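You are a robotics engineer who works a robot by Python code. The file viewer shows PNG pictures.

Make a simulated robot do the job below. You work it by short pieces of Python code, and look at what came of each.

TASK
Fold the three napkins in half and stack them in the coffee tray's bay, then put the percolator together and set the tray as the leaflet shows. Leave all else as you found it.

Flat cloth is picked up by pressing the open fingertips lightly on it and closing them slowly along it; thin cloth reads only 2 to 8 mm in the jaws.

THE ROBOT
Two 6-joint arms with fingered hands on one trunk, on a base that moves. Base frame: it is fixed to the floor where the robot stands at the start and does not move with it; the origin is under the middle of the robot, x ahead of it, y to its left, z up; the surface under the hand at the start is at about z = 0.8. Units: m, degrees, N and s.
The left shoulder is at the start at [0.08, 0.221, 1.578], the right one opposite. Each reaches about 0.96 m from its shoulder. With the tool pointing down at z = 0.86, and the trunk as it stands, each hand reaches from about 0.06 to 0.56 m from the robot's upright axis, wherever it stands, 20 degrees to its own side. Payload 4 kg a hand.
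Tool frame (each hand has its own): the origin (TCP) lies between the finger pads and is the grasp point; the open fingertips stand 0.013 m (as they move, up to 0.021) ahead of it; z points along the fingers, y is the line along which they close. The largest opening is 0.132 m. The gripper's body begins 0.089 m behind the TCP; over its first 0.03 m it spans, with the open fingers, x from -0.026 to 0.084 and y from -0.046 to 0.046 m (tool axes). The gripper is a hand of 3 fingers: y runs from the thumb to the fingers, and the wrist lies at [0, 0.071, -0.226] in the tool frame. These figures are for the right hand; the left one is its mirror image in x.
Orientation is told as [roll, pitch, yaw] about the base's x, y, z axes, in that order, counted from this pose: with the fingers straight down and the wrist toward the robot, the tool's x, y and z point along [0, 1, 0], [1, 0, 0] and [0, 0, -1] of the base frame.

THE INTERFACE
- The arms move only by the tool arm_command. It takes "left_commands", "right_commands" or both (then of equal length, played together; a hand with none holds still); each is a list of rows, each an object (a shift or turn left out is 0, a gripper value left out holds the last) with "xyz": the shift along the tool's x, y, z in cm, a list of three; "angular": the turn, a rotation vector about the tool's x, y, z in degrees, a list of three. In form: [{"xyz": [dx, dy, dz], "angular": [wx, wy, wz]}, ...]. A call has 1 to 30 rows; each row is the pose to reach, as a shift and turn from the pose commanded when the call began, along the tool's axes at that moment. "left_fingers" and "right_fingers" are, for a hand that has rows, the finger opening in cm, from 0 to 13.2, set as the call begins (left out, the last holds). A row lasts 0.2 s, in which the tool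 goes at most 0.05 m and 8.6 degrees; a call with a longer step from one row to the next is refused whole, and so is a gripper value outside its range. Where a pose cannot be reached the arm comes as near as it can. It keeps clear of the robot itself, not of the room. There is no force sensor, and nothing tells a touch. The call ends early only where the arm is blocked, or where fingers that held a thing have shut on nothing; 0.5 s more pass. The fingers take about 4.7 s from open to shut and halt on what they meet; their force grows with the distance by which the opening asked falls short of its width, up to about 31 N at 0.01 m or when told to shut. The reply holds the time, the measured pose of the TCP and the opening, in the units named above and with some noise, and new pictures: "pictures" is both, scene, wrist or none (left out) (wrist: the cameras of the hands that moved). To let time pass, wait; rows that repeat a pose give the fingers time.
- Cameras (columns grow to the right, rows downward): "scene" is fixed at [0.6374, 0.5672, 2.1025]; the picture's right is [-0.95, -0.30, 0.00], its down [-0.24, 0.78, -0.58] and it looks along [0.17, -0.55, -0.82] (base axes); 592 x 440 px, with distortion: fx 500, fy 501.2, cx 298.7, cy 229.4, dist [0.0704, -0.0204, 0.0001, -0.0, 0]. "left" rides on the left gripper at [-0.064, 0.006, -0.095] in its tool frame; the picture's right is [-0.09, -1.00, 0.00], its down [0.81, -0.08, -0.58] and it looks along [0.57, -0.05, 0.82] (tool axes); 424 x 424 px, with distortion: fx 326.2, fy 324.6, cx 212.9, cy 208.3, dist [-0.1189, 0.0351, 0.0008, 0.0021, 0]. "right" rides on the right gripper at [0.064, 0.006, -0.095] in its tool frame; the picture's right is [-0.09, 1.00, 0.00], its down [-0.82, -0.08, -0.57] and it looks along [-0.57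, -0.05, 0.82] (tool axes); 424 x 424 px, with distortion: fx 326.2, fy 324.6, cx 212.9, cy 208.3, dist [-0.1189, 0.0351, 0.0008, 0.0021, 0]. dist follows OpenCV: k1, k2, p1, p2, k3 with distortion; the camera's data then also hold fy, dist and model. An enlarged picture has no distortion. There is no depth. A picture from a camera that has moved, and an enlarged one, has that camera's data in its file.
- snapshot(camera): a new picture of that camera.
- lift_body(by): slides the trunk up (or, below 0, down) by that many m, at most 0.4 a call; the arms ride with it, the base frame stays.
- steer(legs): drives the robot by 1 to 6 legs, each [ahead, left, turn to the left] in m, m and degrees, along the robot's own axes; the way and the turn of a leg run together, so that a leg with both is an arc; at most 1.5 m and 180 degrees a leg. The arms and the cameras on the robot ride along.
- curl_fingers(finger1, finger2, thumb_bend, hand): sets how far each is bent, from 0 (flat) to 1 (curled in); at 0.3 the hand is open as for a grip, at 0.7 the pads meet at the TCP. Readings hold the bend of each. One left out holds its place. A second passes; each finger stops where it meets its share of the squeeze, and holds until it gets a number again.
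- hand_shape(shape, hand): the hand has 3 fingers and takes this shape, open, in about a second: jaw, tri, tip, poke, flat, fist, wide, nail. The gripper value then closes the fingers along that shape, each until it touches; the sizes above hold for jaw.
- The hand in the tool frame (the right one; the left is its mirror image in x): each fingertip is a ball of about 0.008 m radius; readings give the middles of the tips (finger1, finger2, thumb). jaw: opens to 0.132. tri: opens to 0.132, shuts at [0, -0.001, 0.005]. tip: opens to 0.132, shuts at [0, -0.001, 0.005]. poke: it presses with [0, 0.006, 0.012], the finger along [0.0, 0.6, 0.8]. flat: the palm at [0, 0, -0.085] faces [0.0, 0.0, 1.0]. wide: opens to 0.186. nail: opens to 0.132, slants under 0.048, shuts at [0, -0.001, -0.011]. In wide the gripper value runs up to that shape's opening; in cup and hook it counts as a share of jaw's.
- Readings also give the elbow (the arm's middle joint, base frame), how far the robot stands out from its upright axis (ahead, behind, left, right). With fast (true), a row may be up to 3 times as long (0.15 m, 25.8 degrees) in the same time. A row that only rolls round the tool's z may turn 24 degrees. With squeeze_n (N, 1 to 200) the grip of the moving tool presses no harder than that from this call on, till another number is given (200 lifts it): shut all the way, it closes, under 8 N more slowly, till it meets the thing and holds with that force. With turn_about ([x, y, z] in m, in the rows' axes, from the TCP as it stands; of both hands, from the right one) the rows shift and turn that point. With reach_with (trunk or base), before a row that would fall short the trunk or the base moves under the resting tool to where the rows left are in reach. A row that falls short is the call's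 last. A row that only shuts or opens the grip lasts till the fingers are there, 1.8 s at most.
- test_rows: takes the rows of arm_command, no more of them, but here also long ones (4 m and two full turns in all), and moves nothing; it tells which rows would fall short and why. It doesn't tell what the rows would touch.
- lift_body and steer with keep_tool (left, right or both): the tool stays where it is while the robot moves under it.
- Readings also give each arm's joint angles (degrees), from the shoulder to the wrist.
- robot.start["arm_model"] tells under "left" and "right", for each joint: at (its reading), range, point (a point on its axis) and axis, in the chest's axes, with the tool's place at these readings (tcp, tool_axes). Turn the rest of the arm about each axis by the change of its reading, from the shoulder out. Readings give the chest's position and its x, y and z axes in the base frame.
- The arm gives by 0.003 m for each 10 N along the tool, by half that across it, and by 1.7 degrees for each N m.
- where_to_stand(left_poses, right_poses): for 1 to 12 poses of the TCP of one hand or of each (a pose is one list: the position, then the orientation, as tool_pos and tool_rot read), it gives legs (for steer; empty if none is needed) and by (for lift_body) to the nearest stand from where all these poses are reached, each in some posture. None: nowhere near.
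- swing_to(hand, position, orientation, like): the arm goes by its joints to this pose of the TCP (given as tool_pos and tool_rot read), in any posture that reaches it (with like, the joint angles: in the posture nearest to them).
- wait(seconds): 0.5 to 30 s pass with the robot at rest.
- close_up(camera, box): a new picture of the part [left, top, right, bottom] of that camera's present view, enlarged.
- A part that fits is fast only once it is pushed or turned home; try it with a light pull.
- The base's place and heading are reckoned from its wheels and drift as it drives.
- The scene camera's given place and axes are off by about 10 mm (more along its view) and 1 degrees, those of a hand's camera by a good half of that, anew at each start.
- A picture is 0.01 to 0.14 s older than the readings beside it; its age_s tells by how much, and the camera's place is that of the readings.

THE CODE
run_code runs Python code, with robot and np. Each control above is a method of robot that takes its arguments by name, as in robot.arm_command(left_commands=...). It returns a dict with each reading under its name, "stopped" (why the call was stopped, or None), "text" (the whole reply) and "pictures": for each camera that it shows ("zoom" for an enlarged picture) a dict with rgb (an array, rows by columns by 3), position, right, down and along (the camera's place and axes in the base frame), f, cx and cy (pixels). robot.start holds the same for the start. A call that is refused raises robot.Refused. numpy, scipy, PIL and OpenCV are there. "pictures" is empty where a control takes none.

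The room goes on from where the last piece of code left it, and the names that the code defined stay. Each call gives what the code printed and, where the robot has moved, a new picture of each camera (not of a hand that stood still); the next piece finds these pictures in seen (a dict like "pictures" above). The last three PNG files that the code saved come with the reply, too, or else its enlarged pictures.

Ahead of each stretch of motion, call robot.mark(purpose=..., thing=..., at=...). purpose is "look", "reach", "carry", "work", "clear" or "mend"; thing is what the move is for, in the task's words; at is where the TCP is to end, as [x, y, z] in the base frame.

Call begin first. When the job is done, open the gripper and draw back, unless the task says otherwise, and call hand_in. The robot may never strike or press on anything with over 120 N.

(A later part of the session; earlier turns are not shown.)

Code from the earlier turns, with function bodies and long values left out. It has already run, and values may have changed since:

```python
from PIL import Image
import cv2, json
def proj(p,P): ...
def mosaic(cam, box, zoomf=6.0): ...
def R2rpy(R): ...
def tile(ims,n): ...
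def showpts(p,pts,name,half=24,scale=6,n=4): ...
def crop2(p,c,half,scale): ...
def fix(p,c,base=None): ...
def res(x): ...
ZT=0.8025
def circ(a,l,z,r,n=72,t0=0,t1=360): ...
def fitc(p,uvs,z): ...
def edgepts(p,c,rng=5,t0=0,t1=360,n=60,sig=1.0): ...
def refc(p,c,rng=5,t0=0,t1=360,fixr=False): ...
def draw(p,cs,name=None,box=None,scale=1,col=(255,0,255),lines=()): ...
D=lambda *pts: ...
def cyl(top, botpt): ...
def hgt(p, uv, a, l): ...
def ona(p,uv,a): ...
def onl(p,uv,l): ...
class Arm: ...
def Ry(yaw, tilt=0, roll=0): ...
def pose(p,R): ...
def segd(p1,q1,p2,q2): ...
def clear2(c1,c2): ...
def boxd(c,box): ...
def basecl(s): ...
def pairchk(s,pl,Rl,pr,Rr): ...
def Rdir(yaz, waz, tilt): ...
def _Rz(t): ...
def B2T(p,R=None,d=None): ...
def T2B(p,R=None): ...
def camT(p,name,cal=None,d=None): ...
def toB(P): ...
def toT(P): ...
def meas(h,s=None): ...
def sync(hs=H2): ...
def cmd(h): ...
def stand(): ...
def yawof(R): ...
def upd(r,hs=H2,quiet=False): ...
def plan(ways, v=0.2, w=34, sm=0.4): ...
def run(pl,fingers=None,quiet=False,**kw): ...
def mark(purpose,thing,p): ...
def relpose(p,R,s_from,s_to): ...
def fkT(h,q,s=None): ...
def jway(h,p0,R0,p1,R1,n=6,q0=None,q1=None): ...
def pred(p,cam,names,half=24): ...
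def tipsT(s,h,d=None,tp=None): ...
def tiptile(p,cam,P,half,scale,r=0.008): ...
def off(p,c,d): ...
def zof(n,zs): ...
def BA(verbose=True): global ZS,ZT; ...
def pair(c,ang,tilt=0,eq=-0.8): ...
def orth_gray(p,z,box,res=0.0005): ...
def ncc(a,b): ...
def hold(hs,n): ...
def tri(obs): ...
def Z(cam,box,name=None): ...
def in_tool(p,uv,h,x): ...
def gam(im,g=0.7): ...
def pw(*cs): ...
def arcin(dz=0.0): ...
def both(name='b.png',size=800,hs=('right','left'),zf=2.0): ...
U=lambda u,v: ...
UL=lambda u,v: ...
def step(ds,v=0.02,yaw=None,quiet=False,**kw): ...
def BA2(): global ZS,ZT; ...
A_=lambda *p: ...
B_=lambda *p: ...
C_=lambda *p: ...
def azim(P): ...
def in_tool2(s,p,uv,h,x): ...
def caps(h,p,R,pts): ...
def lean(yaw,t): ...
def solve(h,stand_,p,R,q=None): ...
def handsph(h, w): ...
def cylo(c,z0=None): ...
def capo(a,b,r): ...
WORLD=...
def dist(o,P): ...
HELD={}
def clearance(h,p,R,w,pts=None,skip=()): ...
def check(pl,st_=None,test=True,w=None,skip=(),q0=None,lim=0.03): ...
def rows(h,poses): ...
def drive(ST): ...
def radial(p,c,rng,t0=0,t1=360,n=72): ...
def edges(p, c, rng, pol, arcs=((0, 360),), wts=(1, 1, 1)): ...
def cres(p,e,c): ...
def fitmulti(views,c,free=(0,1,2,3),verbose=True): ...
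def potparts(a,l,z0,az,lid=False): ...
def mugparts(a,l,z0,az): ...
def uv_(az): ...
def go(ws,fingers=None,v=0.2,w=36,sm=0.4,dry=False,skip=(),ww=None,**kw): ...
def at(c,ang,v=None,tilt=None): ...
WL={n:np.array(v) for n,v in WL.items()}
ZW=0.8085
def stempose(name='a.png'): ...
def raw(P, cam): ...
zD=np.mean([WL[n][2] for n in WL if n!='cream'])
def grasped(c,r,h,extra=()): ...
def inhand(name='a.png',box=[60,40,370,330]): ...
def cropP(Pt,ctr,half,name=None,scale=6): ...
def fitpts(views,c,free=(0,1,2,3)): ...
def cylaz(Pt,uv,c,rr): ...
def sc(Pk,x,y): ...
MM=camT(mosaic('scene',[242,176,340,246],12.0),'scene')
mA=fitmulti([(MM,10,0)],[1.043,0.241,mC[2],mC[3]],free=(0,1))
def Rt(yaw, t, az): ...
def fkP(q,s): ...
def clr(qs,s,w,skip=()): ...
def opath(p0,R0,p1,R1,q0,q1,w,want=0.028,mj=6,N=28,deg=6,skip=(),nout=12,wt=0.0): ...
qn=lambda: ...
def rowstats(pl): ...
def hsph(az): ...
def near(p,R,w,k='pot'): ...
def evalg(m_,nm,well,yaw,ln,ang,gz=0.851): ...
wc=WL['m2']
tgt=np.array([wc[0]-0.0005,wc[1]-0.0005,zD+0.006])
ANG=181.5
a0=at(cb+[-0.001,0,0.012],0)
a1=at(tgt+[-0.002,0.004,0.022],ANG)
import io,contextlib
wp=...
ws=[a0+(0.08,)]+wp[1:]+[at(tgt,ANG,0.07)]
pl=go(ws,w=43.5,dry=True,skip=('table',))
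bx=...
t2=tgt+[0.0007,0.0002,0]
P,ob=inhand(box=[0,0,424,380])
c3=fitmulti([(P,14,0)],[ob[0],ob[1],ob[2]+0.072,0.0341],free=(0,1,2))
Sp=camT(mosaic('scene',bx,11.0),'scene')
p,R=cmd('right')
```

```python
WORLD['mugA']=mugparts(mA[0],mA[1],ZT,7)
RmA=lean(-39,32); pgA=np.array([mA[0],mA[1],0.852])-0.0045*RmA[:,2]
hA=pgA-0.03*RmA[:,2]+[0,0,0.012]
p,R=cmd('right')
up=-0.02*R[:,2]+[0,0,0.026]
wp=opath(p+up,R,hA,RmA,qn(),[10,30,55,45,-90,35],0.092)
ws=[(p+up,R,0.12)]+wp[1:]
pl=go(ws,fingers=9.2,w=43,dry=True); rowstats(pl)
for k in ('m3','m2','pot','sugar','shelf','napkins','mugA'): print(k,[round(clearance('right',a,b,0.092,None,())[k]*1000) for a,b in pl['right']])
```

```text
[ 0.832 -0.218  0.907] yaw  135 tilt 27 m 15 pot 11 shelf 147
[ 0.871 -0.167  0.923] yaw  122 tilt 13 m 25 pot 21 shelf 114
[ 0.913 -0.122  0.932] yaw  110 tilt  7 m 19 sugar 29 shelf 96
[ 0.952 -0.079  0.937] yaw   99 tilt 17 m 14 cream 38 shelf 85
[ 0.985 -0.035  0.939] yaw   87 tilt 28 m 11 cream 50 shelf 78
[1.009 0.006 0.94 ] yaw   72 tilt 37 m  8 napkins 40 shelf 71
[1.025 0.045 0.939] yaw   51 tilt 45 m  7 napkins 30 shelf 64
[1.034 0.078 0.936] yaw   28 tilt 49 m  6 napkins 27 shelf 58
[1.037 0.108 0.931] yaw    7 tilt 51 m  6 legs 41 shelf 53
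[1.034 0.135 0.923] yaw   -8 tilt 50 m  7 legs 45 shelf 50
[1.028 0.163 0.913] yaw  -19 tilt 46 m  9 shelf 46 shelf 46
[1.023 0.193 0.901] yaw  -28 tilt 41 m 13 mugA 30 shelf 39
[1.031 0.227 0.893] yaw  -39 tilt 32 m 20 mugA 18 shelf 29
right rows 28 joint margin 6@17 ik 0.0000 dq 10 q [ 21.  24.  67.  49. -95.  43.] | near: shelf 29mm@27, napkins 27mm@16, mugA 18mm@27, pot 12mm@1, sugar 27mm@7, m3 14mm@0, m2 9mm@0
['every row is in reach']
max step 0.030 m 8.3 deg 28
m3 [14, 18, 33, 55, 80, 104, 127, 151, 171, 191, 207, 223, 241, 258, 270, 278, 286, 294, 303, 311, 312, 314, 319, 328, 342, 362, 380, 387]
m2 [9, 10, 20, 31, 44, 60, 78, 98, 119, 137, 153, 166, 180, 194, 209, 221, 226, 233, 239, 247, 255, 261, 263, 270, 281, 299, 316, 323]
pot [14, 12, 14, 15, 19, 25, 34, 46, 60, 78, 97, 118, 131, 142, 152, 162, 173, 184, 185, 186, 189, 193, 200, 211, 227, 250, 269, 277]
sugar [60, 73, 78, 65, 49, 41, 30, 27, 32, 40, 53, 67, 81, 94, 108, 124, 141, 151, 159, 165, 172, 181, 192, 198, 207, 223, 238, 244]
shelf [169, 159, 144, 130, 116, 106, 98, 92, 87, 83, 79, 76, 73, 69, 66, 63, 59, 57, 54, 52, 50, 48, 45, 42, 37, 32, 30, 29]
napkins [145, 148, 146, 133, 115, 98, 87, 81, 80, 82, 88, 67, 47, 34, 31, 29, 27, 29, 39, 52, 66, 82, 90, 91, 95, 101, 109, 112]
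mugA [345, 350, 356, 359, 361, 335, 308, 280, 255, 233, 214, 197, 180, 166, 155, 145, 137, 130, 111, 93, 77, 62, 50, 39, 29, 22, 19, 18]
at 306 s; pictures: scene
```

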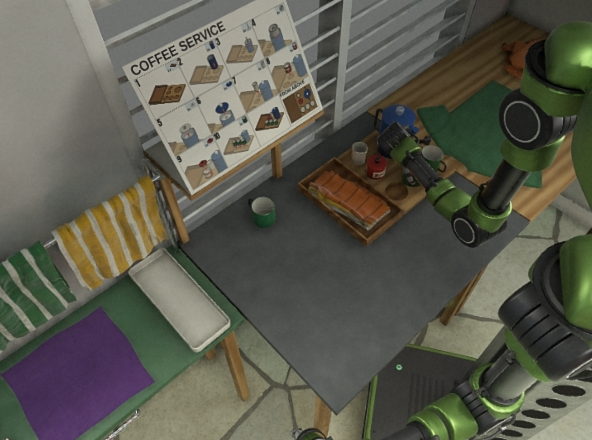

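```python
up=np.array([-0.001,0.002,0.044])
with contextlib.redirect_stdout(io.StringIO()):
    wp=opath(p+up,R,hA,RmA,qn(),[10,30,55,45,-90,35],0.084)
ws=[(p+up,R,0.12)]+wp[1:]
pl=go(ws,w=43,dry=True); rowstats(pl)
C={k:[round(clearance('right',a,b,0.083,None,())[k]*1000) for a,b in pl['right']] for k in ('m3','m2','pot','sugar','cream','shelf','napkins','mugA','legs')}
print({k:min(v) for k,v in C.items()})
if len(pl['right'])<=30 and min(C['m2'])>=4 and min(min(v) for k,v in C.items() if k!='m2')>=12:
    mark('reach','third mug',pgA)
    r=run(pl)
    PMA=camT(mosaic('right',[0,10,424,414],2.4),'right')
    c=fitmulti([(PMA,10,0),(MM,5,0)],mA); u=uv_(7)
    draw(PMA,[c,[c[0],c[1],ZT+0.004,0.0341]],'a.png',lines=[[np.r_[c[:2],0.86]+0.036*u,np.r_[c[:2],0.86]+0.058*u,np.r_[c[:2],0.82]+0.058*u]])
```

```text
right rows 28 joint margin 6@17 ik 0.0000 dq 9 q [ 21.  24.  67.  49. -95.  43.] | near: shelf 29mm@27, napkins 28mm@17, mugA 14mm@27, pot 13mm@1, sugar 28mm@7, m3 14mm@0, m2 4mm@0
['every row is in reach']
max step 0.029 m 8.3 deg 28
{'m3': 14, 'm2': 5, 'pot': 13, 'sugar': 28, 'cream': 42, 'shelf': 29, 'napkins': 28, 'mugA': 14, 'legs': 49}
right t=312.4 [1.0311 0.2271 0.8931] yaw -38.9 err mm [ 0.1  0.3 -0.2] deg [ 0.1 -0.1 -0.1] w 0.0825 tips [[0.0127, 0.0485, 0.0053], [-0.0114, 0.0502, 0.0063], [0.0002, -0.0504, 0.004]]
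[1.0427 0.2405 0.8719 0.0341] pts [72, 72] med res [0.13, 0.67]
at 312 s; pictures: scene, right, a.png
```

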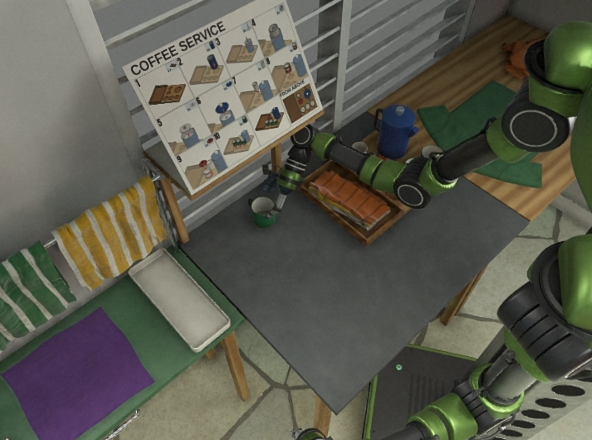

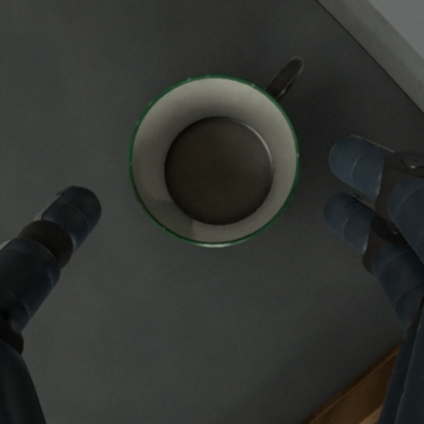

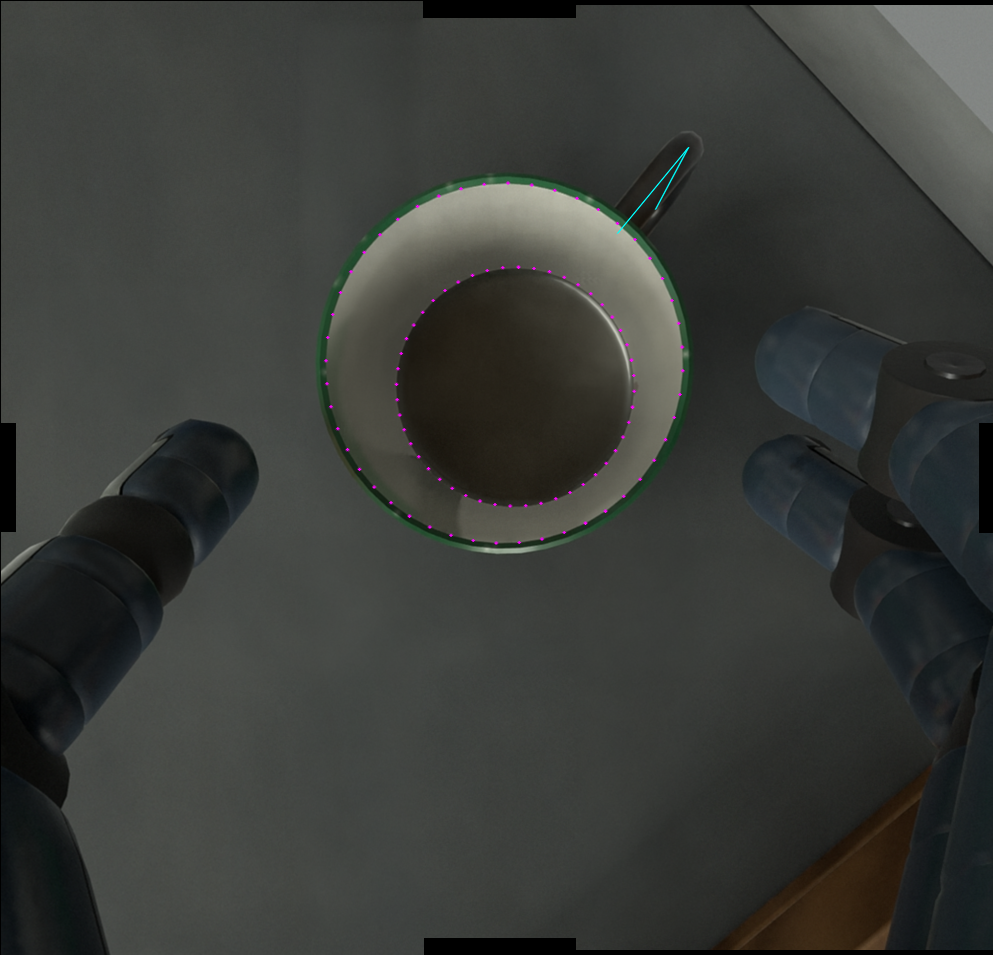

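```python
mA=c.copy()
pg=np.array([mA[0],mA[1],0.852])-0.0045*RmA[:,2]-0.0003*RmA[:,1]
r=go([(pg,RmA)],v=0.06,skip=('mugA',),fingers=8.8)
r=run(hold(['right'],2),fingers=5.6,squeeze_n=20)
P=camT(mosaic('right',[50,20,380,350],2.8),'right')
c=fitmulti([(P,12,0)],mA,free=(0,1,2))
cf=fitmulti([(P,10,0)],[c[0],c[1],ZT+0.004,0.0341],free=(0,1,2))
draw(P,[c,cf],'a.png',lines=[[np.r_[c[:2],0.86]+0.036*u,np.r_[c[:2],0.86]+0.058*u,np.r_[c[:2],0.82]+0.058*u]])
WORLD.pop('mugA',None)
cb=np.array([cf[0],cf[1],ZT])
grasped(cb,0.036,0.072,hsph(7))
wc=WL['m1']; print(wc)
tgt=np.array([wc[0]-0.0002,wc[1]-0.0003,zD+0.006]); ANG=173
a0=at(cb+[-0.002,-0.001,0.012],0); a1=at(tgt+[-0.001,0.002,0.024],ANG)
wp=opath(*a0,*a1,qn(),[35,-3,100,-42,-80,-142],0.064)
ws=[a0+(0.08,)]+wp[1:]+[at(tgt,ANG,0.07)]
pl=go(ws,w=43,dry=True,skip=('table',)); rowstats(pl)
for k in ('m2','tray','pot','sugar','shelf','napkins','table'): print(k,[round(clearance('right',a,b,0.064,None,())[k]*1000) for a,b in pl['right']])
```

```text
right rows 6 joint margin 20@0 ik 0.0000 dq 3 q [ 20.  28.  55.  49. -89.  38.] | near: 
['every row is in reach']
right t=314.1 [1.0406 0.2392 0.8559] yaw -38.9 err mm [-0.3  0.3  0.1] deg [-0.  -0.1 -0.2] w 0.0876 tips [[0.0121, 0.0519, 0.0056], [-0.0118, 0.0517, 0.006], [-0.0002, -0.053, 0.0045]]
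right t=315.2 [1.0403 0.2393 0.8555] yaw -38.9 err mm [-0.7  0.5 -0.3] deg [-0.  -0.1 -0.2] w 0.0638 tips [[0.0116, 0.0407, 0.0051], [-0.011, 0.0419, 0.0049], [0.0, -0.0405, 0.0029]]
[1.0429 0.2397 0.8723 0.0341] pts [72] med res [0.22]
[1.0425 0.24   0.8046 0.0341] pts [72] med res [0.21]
[ 0.82312815 -0.14175426  0.82024045  0.03769758]
[1.038 0.238 0.868] yaw  -39 tilt 32 m 24 table 12 shelf 55
[1.027 0.212 0.882] yaw  -25 tilt 38 m 16 table 22 shelf 43
[1.016 0.188 0.895] yaw  -14 tilt 45 m 11 table 32 shelf 41
[1.002 0.163 0.906] yaw   -5 tilt 52 m 10 table 42 shelf 50
[0.986 0.138 0.915] yaw    7 tilt 55 m  9 tray 50 shelf 61
[0.968 0.113 0.926] yaw   25 tilt 56 m  8 napkins 36 shelf 68
[0.949 0.088 0.936] yaw   51 tilt 52 m  7 napkins 32 shelf 69
[0.93  0.06  0.946] yaw   75 tilt 44 m  6 napkins 28 shelf 68
[0.91  0.028 0.953] yaw   90 tilt 33 m  6 napkins 31 shelf 68
[ 0.889 -0.01   0.954] yaw  100 tilt 19 m  6 napkins 30 shelf 66
[ 0.866 -0.052  0.946] yaw  109 tilt  8 m  9 napkins 31 shelf 62
[ 0.843 -0.096  0.928] yaw  120 tilt 17 m 15 sugar 29 shelf 63
[ 0.824 -0.14   0.905] yaw  134 tilt 32 m 23 m2 11 shelf 89
right rows 29 joint margin 5@16 ik 0.0000 dq 9 q [  30.   -2.  100.  -49.  -89. -145.] | near: tray 6mm@28, napkins 27mm@19, sugar 28mm@23, m2 9mm@28
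['every row is in reach']
max step 0.023 m 8.4 deg 29
m2 [319, 317, 310, 298, 285, 271, 256, 243, 233, 219, 209, 202, 198, 196, 194, 183, 173, 163, 154, 139, 124, 105, 85, 60, 37, 20, 11, 10, 9]
tray [103, 104, 104, 98, 87, 77, 68, 59, 52, 47, 44, 43, 45, 47, 50, 54, 56, 56, 55, 53, 48, 43, 37, 32, 27, 20, 15, 10, 6]
pot [279, 275, 265, 252, 238, 222, 207, 194, 184, 178, 178, 181, 183, 179, 177, 177, 175, 169, 155, 142, 130, 119, 108, 98, 89, 82, 79, 78, 77]
sugar [233, 233, 228, 219, 210, 199, 188, 172, 159, 149, 143, 140, 137, 133, 122, 114, 109, 102, 93, 85, 67, 50, 37, 28, 28, 32, 35, 31, 29]
shelf [62, 55, 48, 43, 40, 41, 46, 51, 57, 62, 65, 67, 67, 67, 67, 67, 67, 67, 66, 64, 62, 60, 60, 64, 73, 84, 95, 101, 103]
napkins [112, 111, 108, 98, 89, 82, 75, 71, 55, 44, 37, 33, 33, 29, 27, 28, 30, 30, 29, 27, 28, 31, 37, 50, 68, 81, 82, 78, 76]
table [4, 11, 17, 22, 28, 33, 38, 44, 50, 56, 62, 68, 74, 79, 83, 87, 89, 89, 88, 86, 81, 76, 70, 64, 57, 50, 39, 29, 25]
at 315 s; pictures: scene, right, a.png
```

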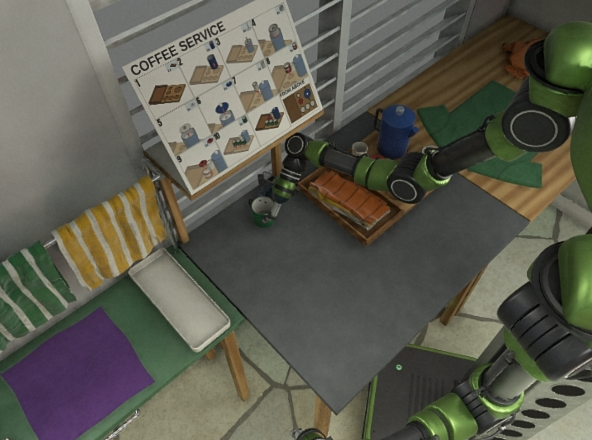

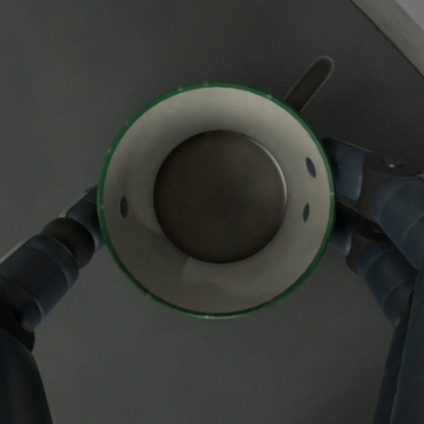

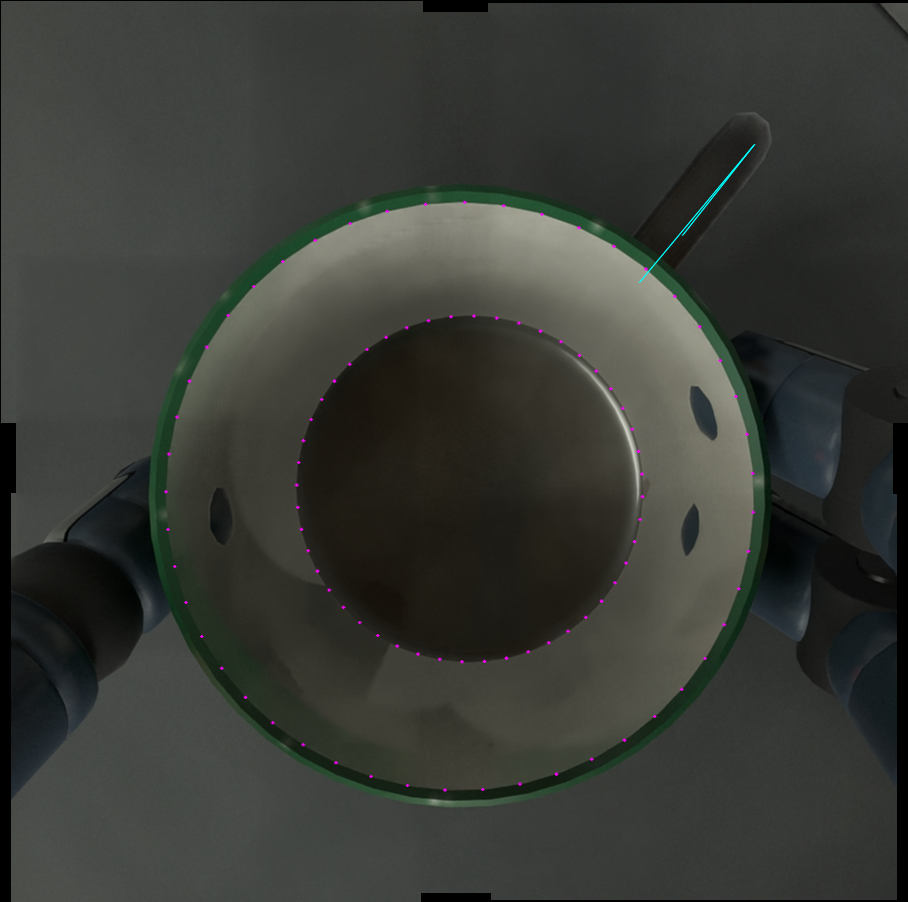

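```python
mark('carry','third mug',at([tgt[0],tgt[1],ZW],ANG)[0])
r=run(pl)
P,ob=inhand(box=[0,0,424,400])
c3=fitmulti([(P,14,0)],[ob[0],ob[1],ob[2]+0.072,0.0341],free=(0,1,2))
cf=fitmulti([(P,12,0)],[ob[0],ob[1],ob[2]+0.004,0.0341],free=(0,1,2))
print(ob)
cs=[[cf[0],cf[1],ob[2]+0.004,0.036],[wc[0],wc[1],zD,wc[3]]]
Image.fromarray(gam(draw(P,[c3,cf,list(WL['m2']),[WORLD['m2'][0][1],WORLD['m2'][0][2],0.8805,0.0341]]))).save('a.png')
q=proj(MM,toB([[wc[0],wc[1],0.84]]))[0]/12+[242,176]
bx=[int(q[0]-28),int(q[1]-28),int(q[0]+28),int(q[1]+28)]
Sp=camT(mosaic('scene',bx,11.0),'scene')
draw(Sp,cs,'b.png')
```

```text
right t=321.4 [ 0.8247 -0.1416  0.8821] yaw 134.1 err mm [-0.5  0.1  0.9] deg [-0.1  0.2 -0.1] w 0.0638 tips [[0.0116, 0.0407, 0.0051], [-0.011, 0.0419, 0.0049], [0.0, -0.0405, 0.0029]]
[ 0.8225 -0.1414  0.8989  0.0341] pts [72] med res [0.16]
[ 0.8223 -0.1421  0.8312  0.0341] pts [72] med res [0.1]
[ 0.82226171 -0.14203465  0.82719336]
at 321 s; pictures: scene, right, a.png, b.png
```

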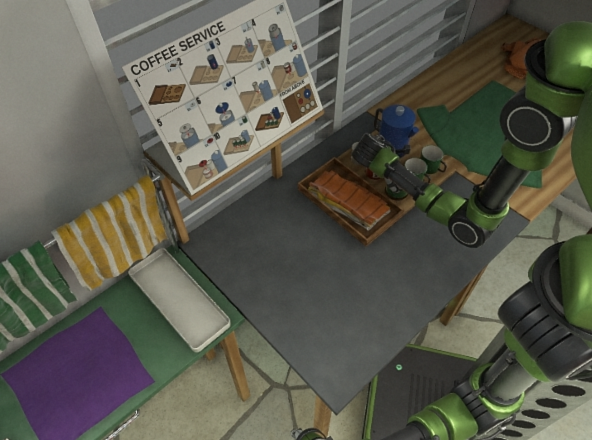

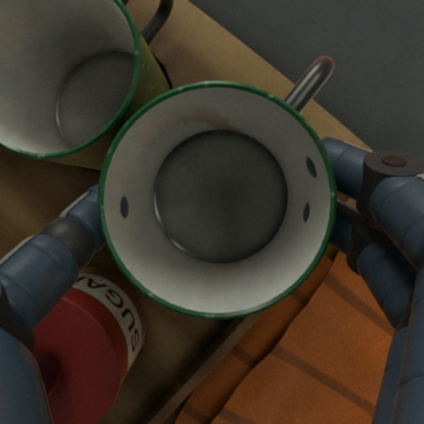

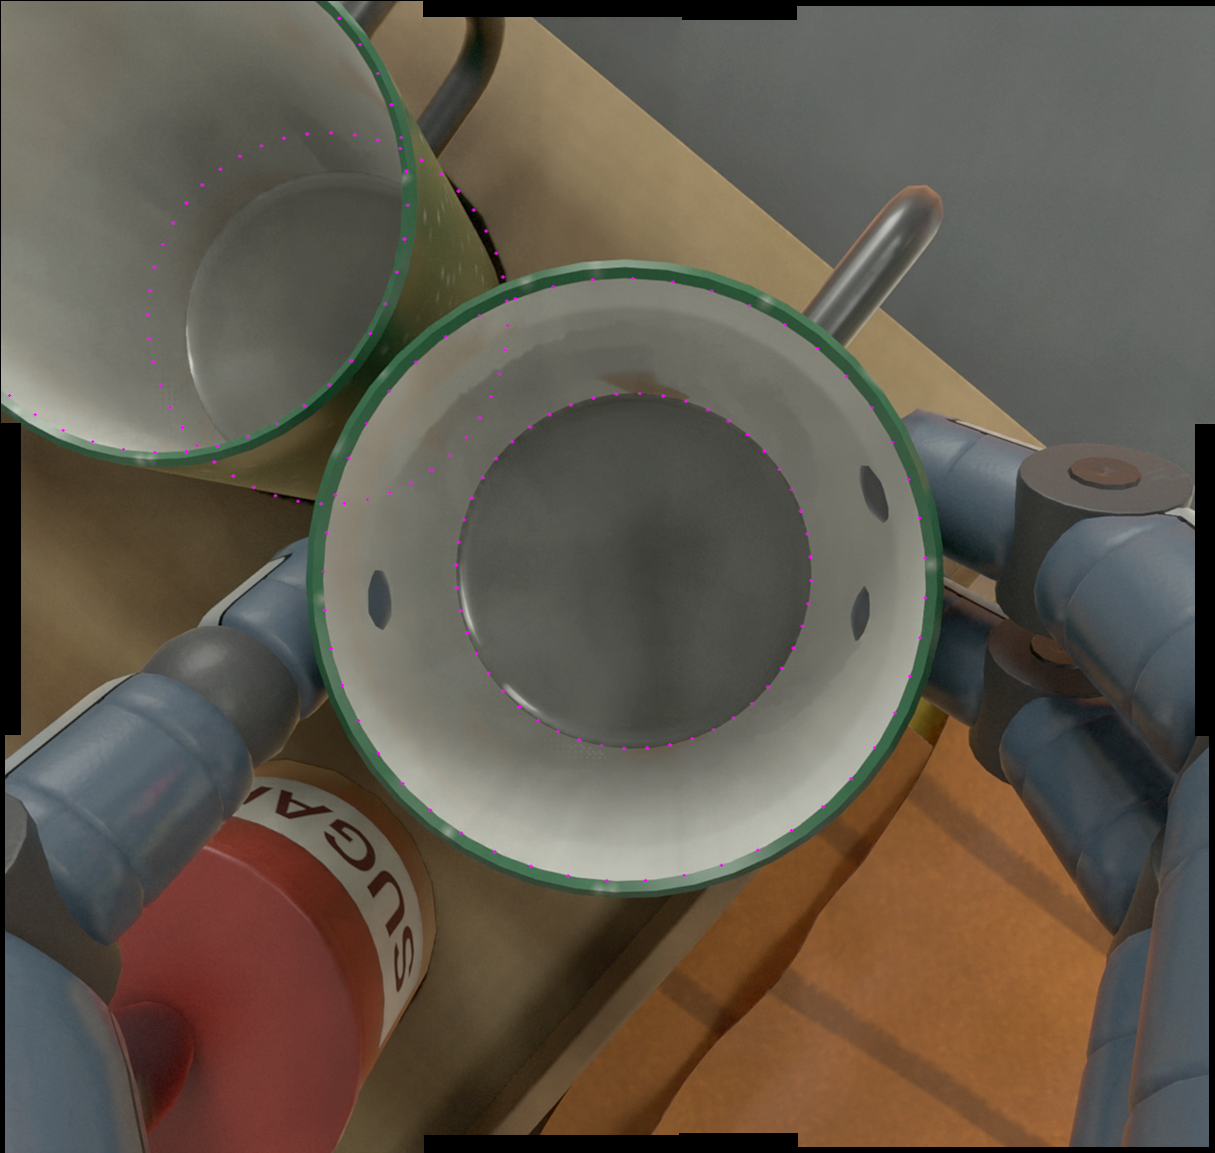

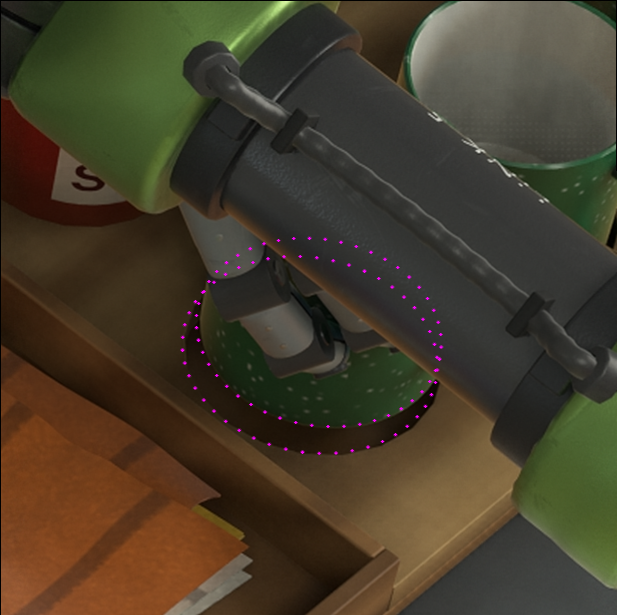

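```python
t2=tgt+[0.0003,0.0,0]
r=go([at([t2[0],t2[1],zD+0.002],ANG),at([t2[0],t2[1],ZW-0.0012],ANG)],v=0.025,skip=('tray','table'))
P,ob=inhand(box=[0,0,424,400])
c3=fitmulti([(P,14,0)],[ob[0],ob[1],ob[2]+0.072,0.0341],free=(0,1,2))
cf=fitmulti([(P,12,0)],[ob[0],ob[1],ob[2]+0.004,0.0341],free=(0,1,2))
print(ob)
Sp=camT(mosaic('scene',bx,11.0),'scene')
draw(Sp,[],'b.png')
p,R=cmd('right')
HH=HELD.pop('right'); print({k:round(v*1000) for k,v in clearance('right',p,R,0.083,None,()).items() if v<0.03})
```

```text
right rows 6 joint margin 26@0 ik 0.0000 dq 1 q [  30.   -2.   96.  -49.  -87. -143.] | near: sugar 18mm@5, m2 9mm@2
['every row is in reach']
right t=323.0 [ 0.8256 -0.1415  0.8635] yaw 134.1 err mm [0.1 0.1 1.3] deg [-0.1  0.1 -0.1] w 0.0638 tips [[0.0116, 0.0407, 0.0051], [-0.011, 0.0419, 0.0049], [0.0, -0.0405, 0.0029]]
[ 0.8233 -0.1413  0.8803  0.0341] pts [72] med res [0.13]
[ 0.8233 -0.1416  0.8127  0.0341] pts [72] med res [0.16]
[ 0.82322388 -0.1419248   0.80858981]
{'tray': 12, 'sugar': 16, 'm2': 12}
at 323 s; pictures: scene, right, b.png
```

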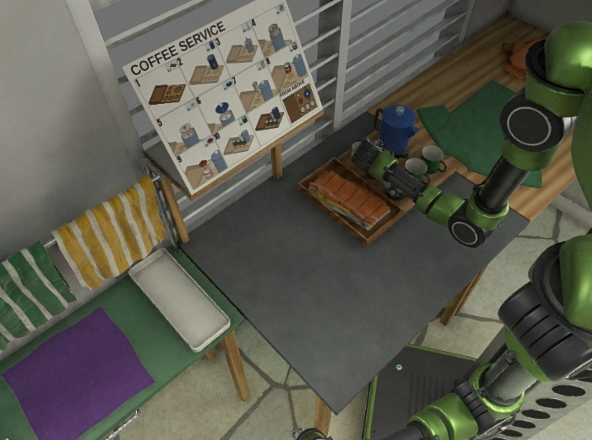

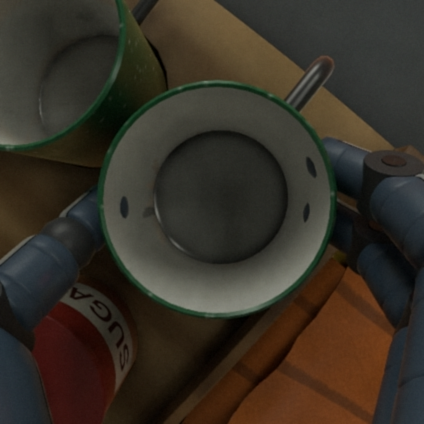

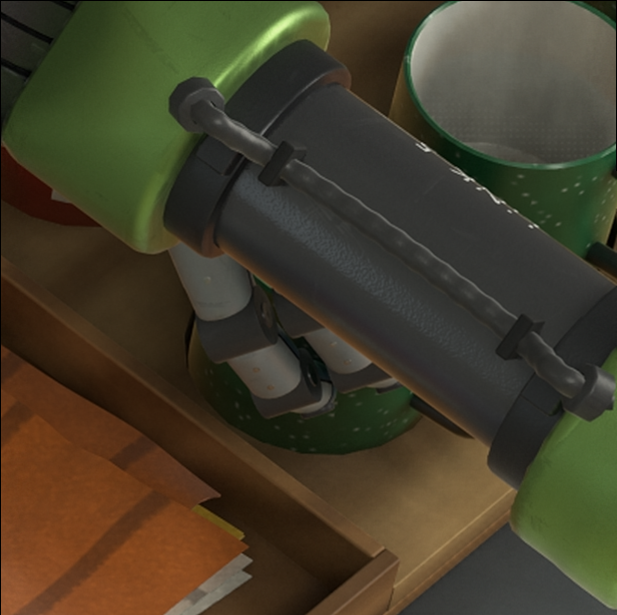

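```python
HELD.clear()
pe=np.array([0.68,-0.13,0.97])
mark('clear','third mug',pe)
r=run(hold(['right'],2),fingers=8.3)
WORLD['m1']=mugparts(c3[0],c3[1],ZW,180)
p,R=cmd('right')
ws=[(p+[0,0,0.045],R,0.12),([0.79,-0.138,0.945],lean(130,22)),(pe,lean(118,0))]
pl=go(ws,dry=True); rowstats(pl)
for k in ('m1','m2','sugar','pot'): print(k,[round(clearance('right',a,b,0.083,None,())[k]*1000) for a,b in pl['right']])
```

```text
right t=324.3 [ 0.8252 -0.1407  0.8625] yaw 134.1 err mm [-0.3  0.9  0.3] deg [-0.1  0.1 -0.1] w 0.0823 tips [[0.0122, 0.0491, 0.0062], [-0.0112, 0.0493, 0.0064], [-0.0002, -0.0501, 0.0038]]
right rows 9 joint margin 2@8 ik 0.0000 dq 9 q [  47.  -33.  145.  -29.  -84. -135.] | near: tray 18mm@0, sugar 20mm@0, m2 12mm@1, m1 4mm@0
["right hand would fall short: row 7, 8, 9 (row 7: the arm would meet the robot's body; short by 0.009 m and 2.0 degrees; no clear posture reaches the last pose from here; it does with the base 0.071 m ahead and 0.071 to the left; it does with the tool turned by [11.0, 10.0, 0.0] degrees about the base axes; with reach_with the robot looks for a place from which the rows are in reach)"]
max step 0.032 m 7.0 deg 9
m1 [5, 5, 18, 40, 55, 69, 89, 104, 110]
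m2 [12, 12, 22, 41, 57, 72, 93, 109, 115]
sugar [20, 30, 50, 78, 110, 141, 172, 195, 204]
pot [74, 74, 79, 92, 110, 134, 162, 184, 193]
at 324 s; pictures: scene, right
```

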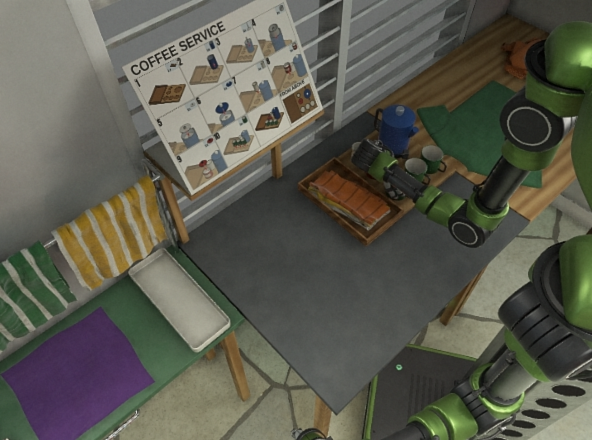

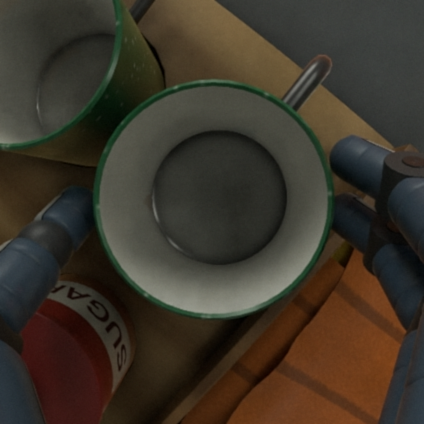

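```python
for pe,Re in (([0.70,-0.30,0.985],lean(105,8)),([0.68,-0.34,0.985],lean(95,5))):
    pe=np.array(pe)
    ws=[(p+[0,0,0.048],R,0.12),([0.80,-0.165,0.95],lean(128,25)),(pe,Re)]
    pl=go(ws,dry=True); rowstats(pl)
    for k in ('m1','m2','m3','sugar','pot'): print(k,[round(clearance('right',a,b,0.083,None,())[k]*1000) for a,b in pl['right']])
```

```text
right rows 10 joint margin 16@9 ik 0.0000 dq 9 q [  75.   -9.  130.  -27.  -89. -156.] | near: tray 18mm@0, sugar 20mm@0, m2 12mm@0, m1 4mm@0
['every row is in reach']
max step 0.038 m 6.4 deg 10
m1 [5, 5, 14, 38, 58, 75, 97, 124, 146, 155]
m2 [12, 12, 20, 42, 60, 70, 91, 103, 116, 122]
m3 [88, 88, 86, 81, 75, 74, 81, 97, 114, 121]
sugar [19, 29, 49, 80, 116, 154, 179, 204, 224, 232]
pot [74, 74, 73, 72, 67, 79, 105, 139, 164, 174]
right rows 11 joint margin 18@10 ik 0.0000 dq 9 q [  84.   -6.  128.  -25.  -89. -154.] | near: tray 18mm@0, sugar 20mm@0, m2 12mm@0, m1 4mm@0
['every row is in reach']
max step 0.039 m 6.9 deg 11
m1 [5, 5, 15, 38, 57, 73, 95, 122, 152, 175, 185]
m2 [12, 12, 21, 43, 60, 69, 87, 97, 116, 134, 141]
m3 [88, 88, 86, 81, 74, 72, 79, 95, 120, 124, 127]
sugar [19, 29, 50, 81, 118, 155, 176, 201, 228, 249, 257]
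pot [74, 74, 73, 71, 67, 79, 106, 142, 168, 182, 187]
at 324 s; pictures: scene
```

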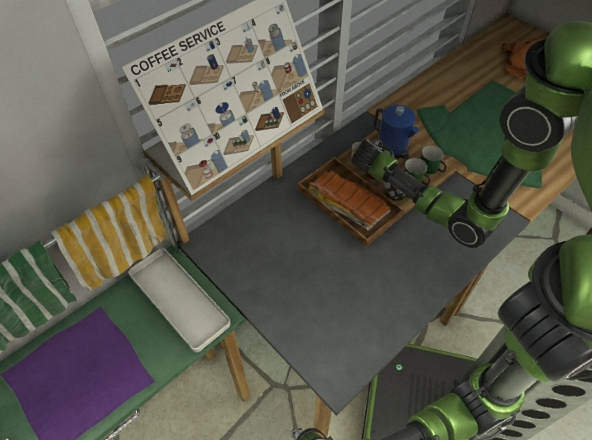

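```python
pe=np.array([0.70,-0.30,0.985]); Re=lean(105,8)
mark('clear','third mug',pe)
r=go([(p+[0,0,0.048],R,0.12),([0.80,-0.165,0.95],lean(128,25)),(pe,Re)])
MF=mosaic('scene',[285,85,465,255],6.0)
Image.fromarray(gam(MF['rgb'])).save('a.png')
MH=mosaic('right',[0,100,424,424],2.4)
Image.fromarray(gam(MH['rgb'][::-1,::-1])).save('b.png')
print(r['text'])
```

```text
right rows 10 joint margin 16@9 ik 0.0000 dq 9 q [  75.   -9.  130.  -27.  -89. -156.] | near: tray 18mm@0, sugar 20mm@0, m2 12mm@0, m1 4mm@0
['every row is in reach']
right t=327.5 [ 0.7001 -0.2992  0.9852] yaw 105.0 err mm [0.1 0.8 0.2] deg [-0.2  0.  -0.1] w 0.0823 tips [[0.0122, 0.0491, 0.0062], [-0.0112, 0.0493, 0.0064], [-0.0002, -0.0501, 0.0038]]
time: 327.5
left_tool_pos: [0.6624, 0.3513, 0.9112]
left_tool_rot: [0.2, -0.1, 140.0]
left_gripper_width: 0.1312
left_shape: jaw
left_bend: [0.3, 0.3, 0.3]
left_fingertips: [[-0.0122, 0.0746, 0.0054], [0.0117, 0.0742, 0.0048], [0.0005, -0.0753, 0.0042]]
left_joint angles: [39.2, -7.0, 0.0, 115.8, 40.6, -100.8, 106.8]
left_elbow: [0.367, 0.164, 1.063]
right_tool_pos: [0.4569, -0.6048, 0.9852]
right_tool_rot: [8.0, -0.2, 75.7]
right_gripper_width: 0.0823
right_shape: jaw
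right_bend: [0.45, 0.45, 0.46]
right_fingertips: [[0.0122, 0.0491, 0.0062], [-0.0112, 0.0493, 0.0064], [-0.0002, -0.0501, 0.0038]]
right_joint angles: [75.8, -9.2, 0.0, 130.6, -26.1, -89.4, -156.9]
right_elbow: [0.402, -0.25, 1.063]
right joints allow a turn about the tool's z of: [50.0, -10.0]
trunk travel left (down, up): [-0.692, 0.148]
robot x, y, heading: [0.3109, -0.058, 5.0]
stands out: [0.45, 0.29, 0.49, 0.64]
chest position: [0.3123, -0.0578, 1.4395]
chest axes: [[0.9964, 0.0842, -0.0009], [-0.0842, 0.9964, 0.0002], [0.0009, -0.0001, 1.0]]
at 328 s; pictures: scene, right, a.png, b.png
```

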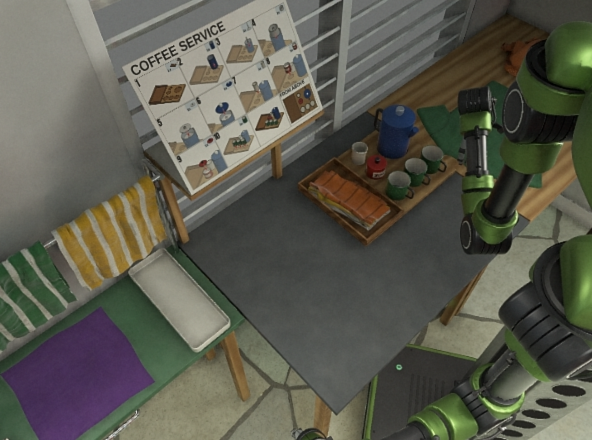

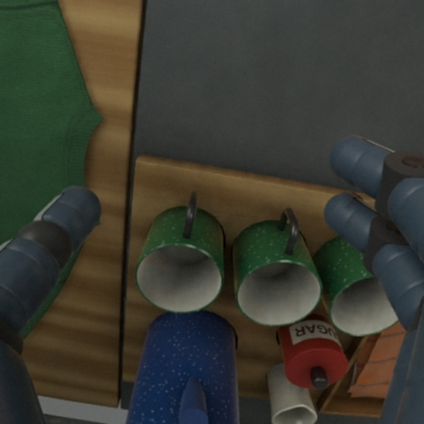

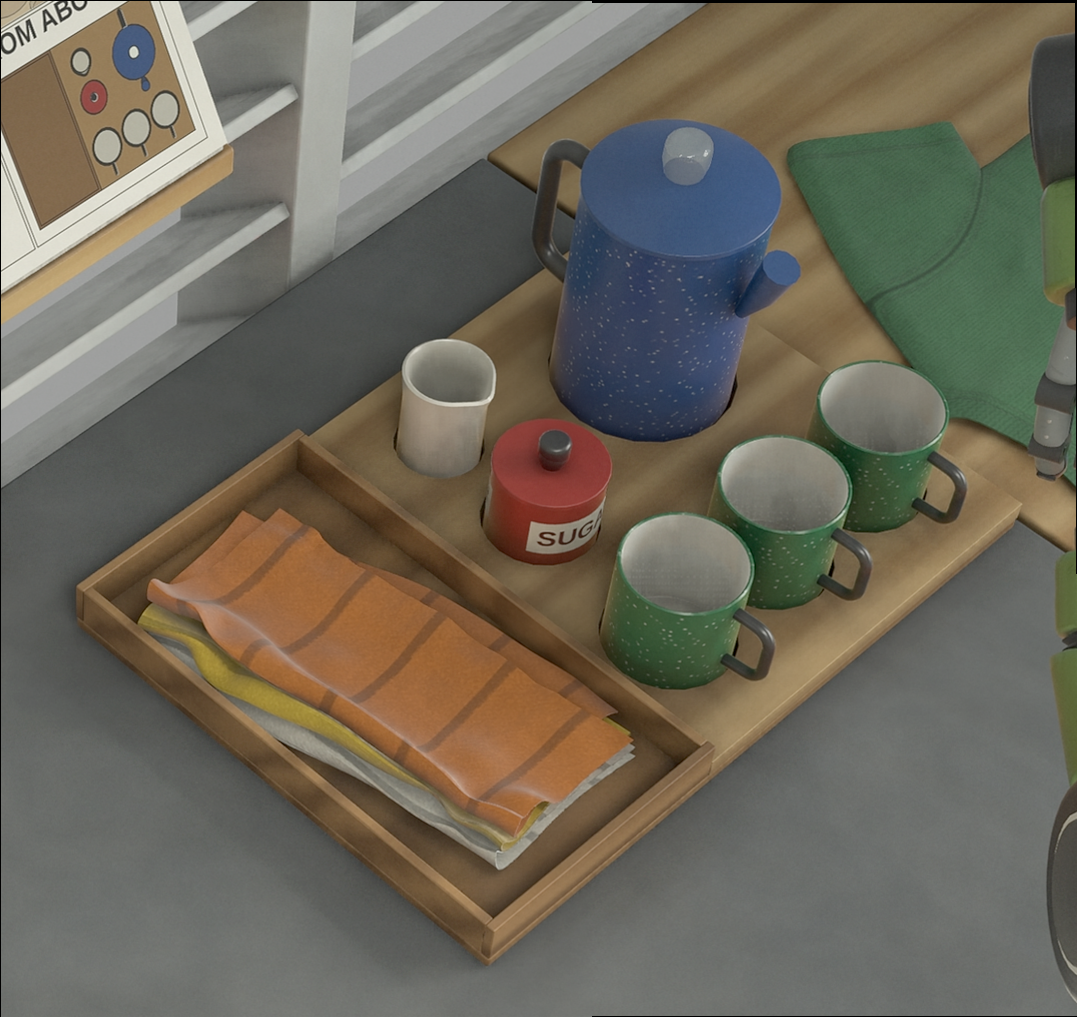

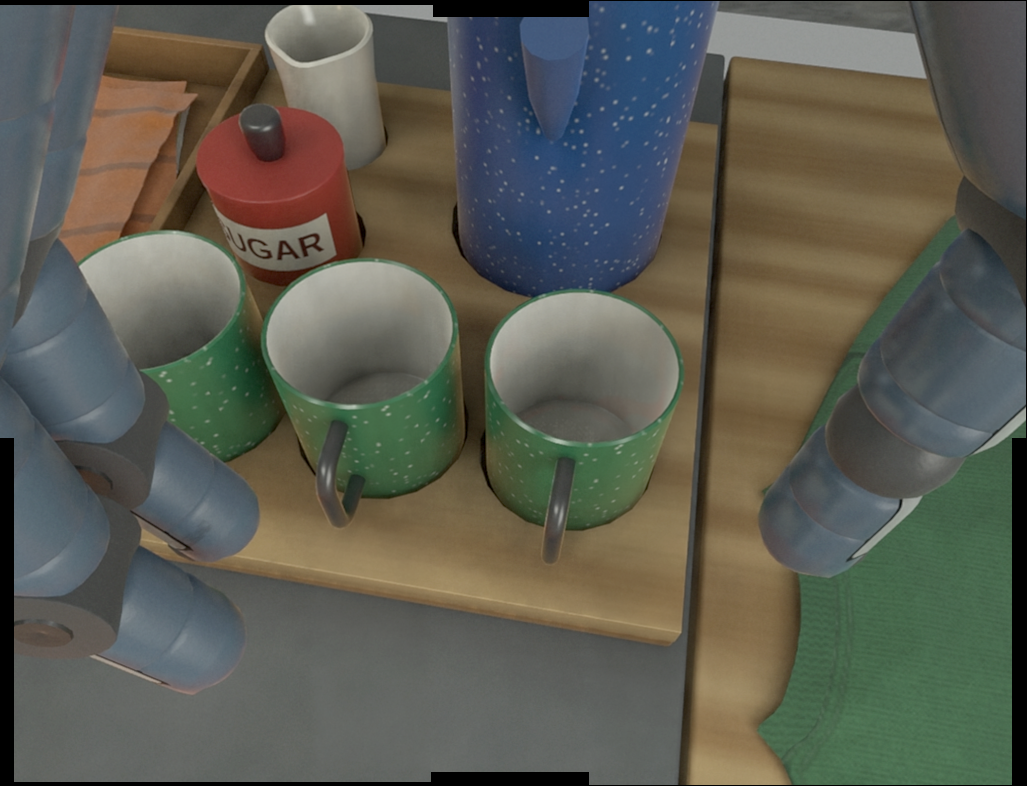

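```python
A=robot.start['pictures']['scene']['rgb']; B=robot.snapshot(camera='scene')['pictures']['scene']['rgb']
D=np.abs(cv2.GaussianBlur(A,(5,5),0).astype(int)-cv2.GaussianBlur(B,(5,5),0).astype(int)).max(2)
Dm=np.clip(D*5,0,255).astype(np.uint8)
Image.fromarray(np.vstack([np.hstack([A,B]),np.hstack([np.dstack([Dm]*3),(A//2+B//2)])])).save('a.png')
MN=mosaic('scene',[292,150,408,250],9.0)
Image.fromarray(gam(MN['rgb'])).save('b.png')
```

```text
at 328 s; pictures: a.png, b.png
```

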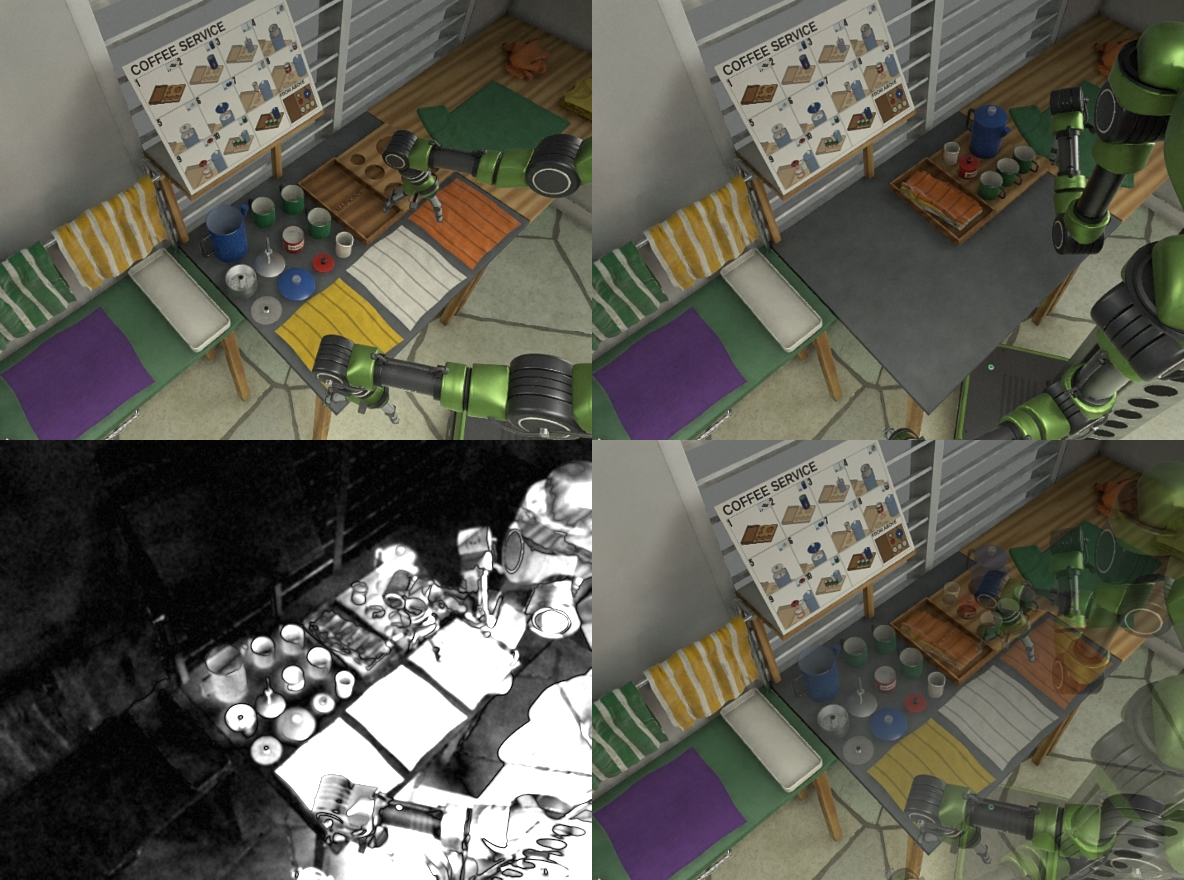

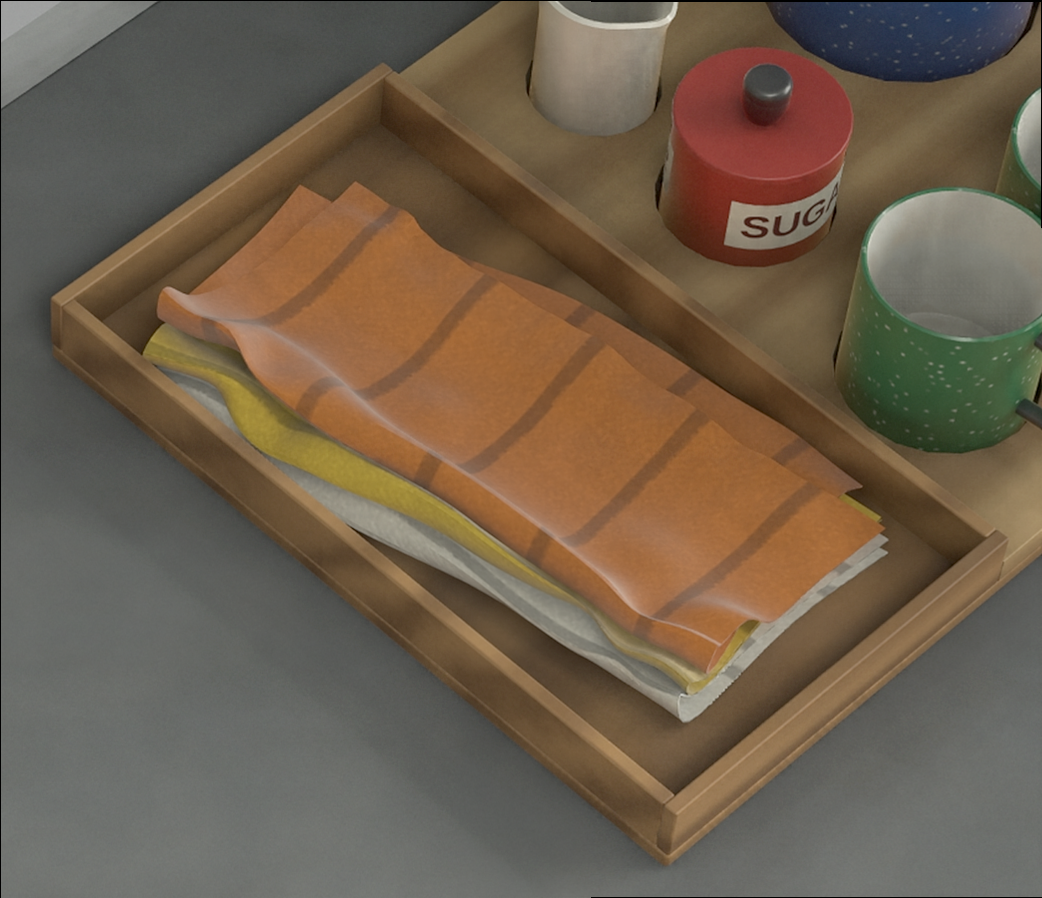

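Request:
hand_in()

```text
Handed in.
```

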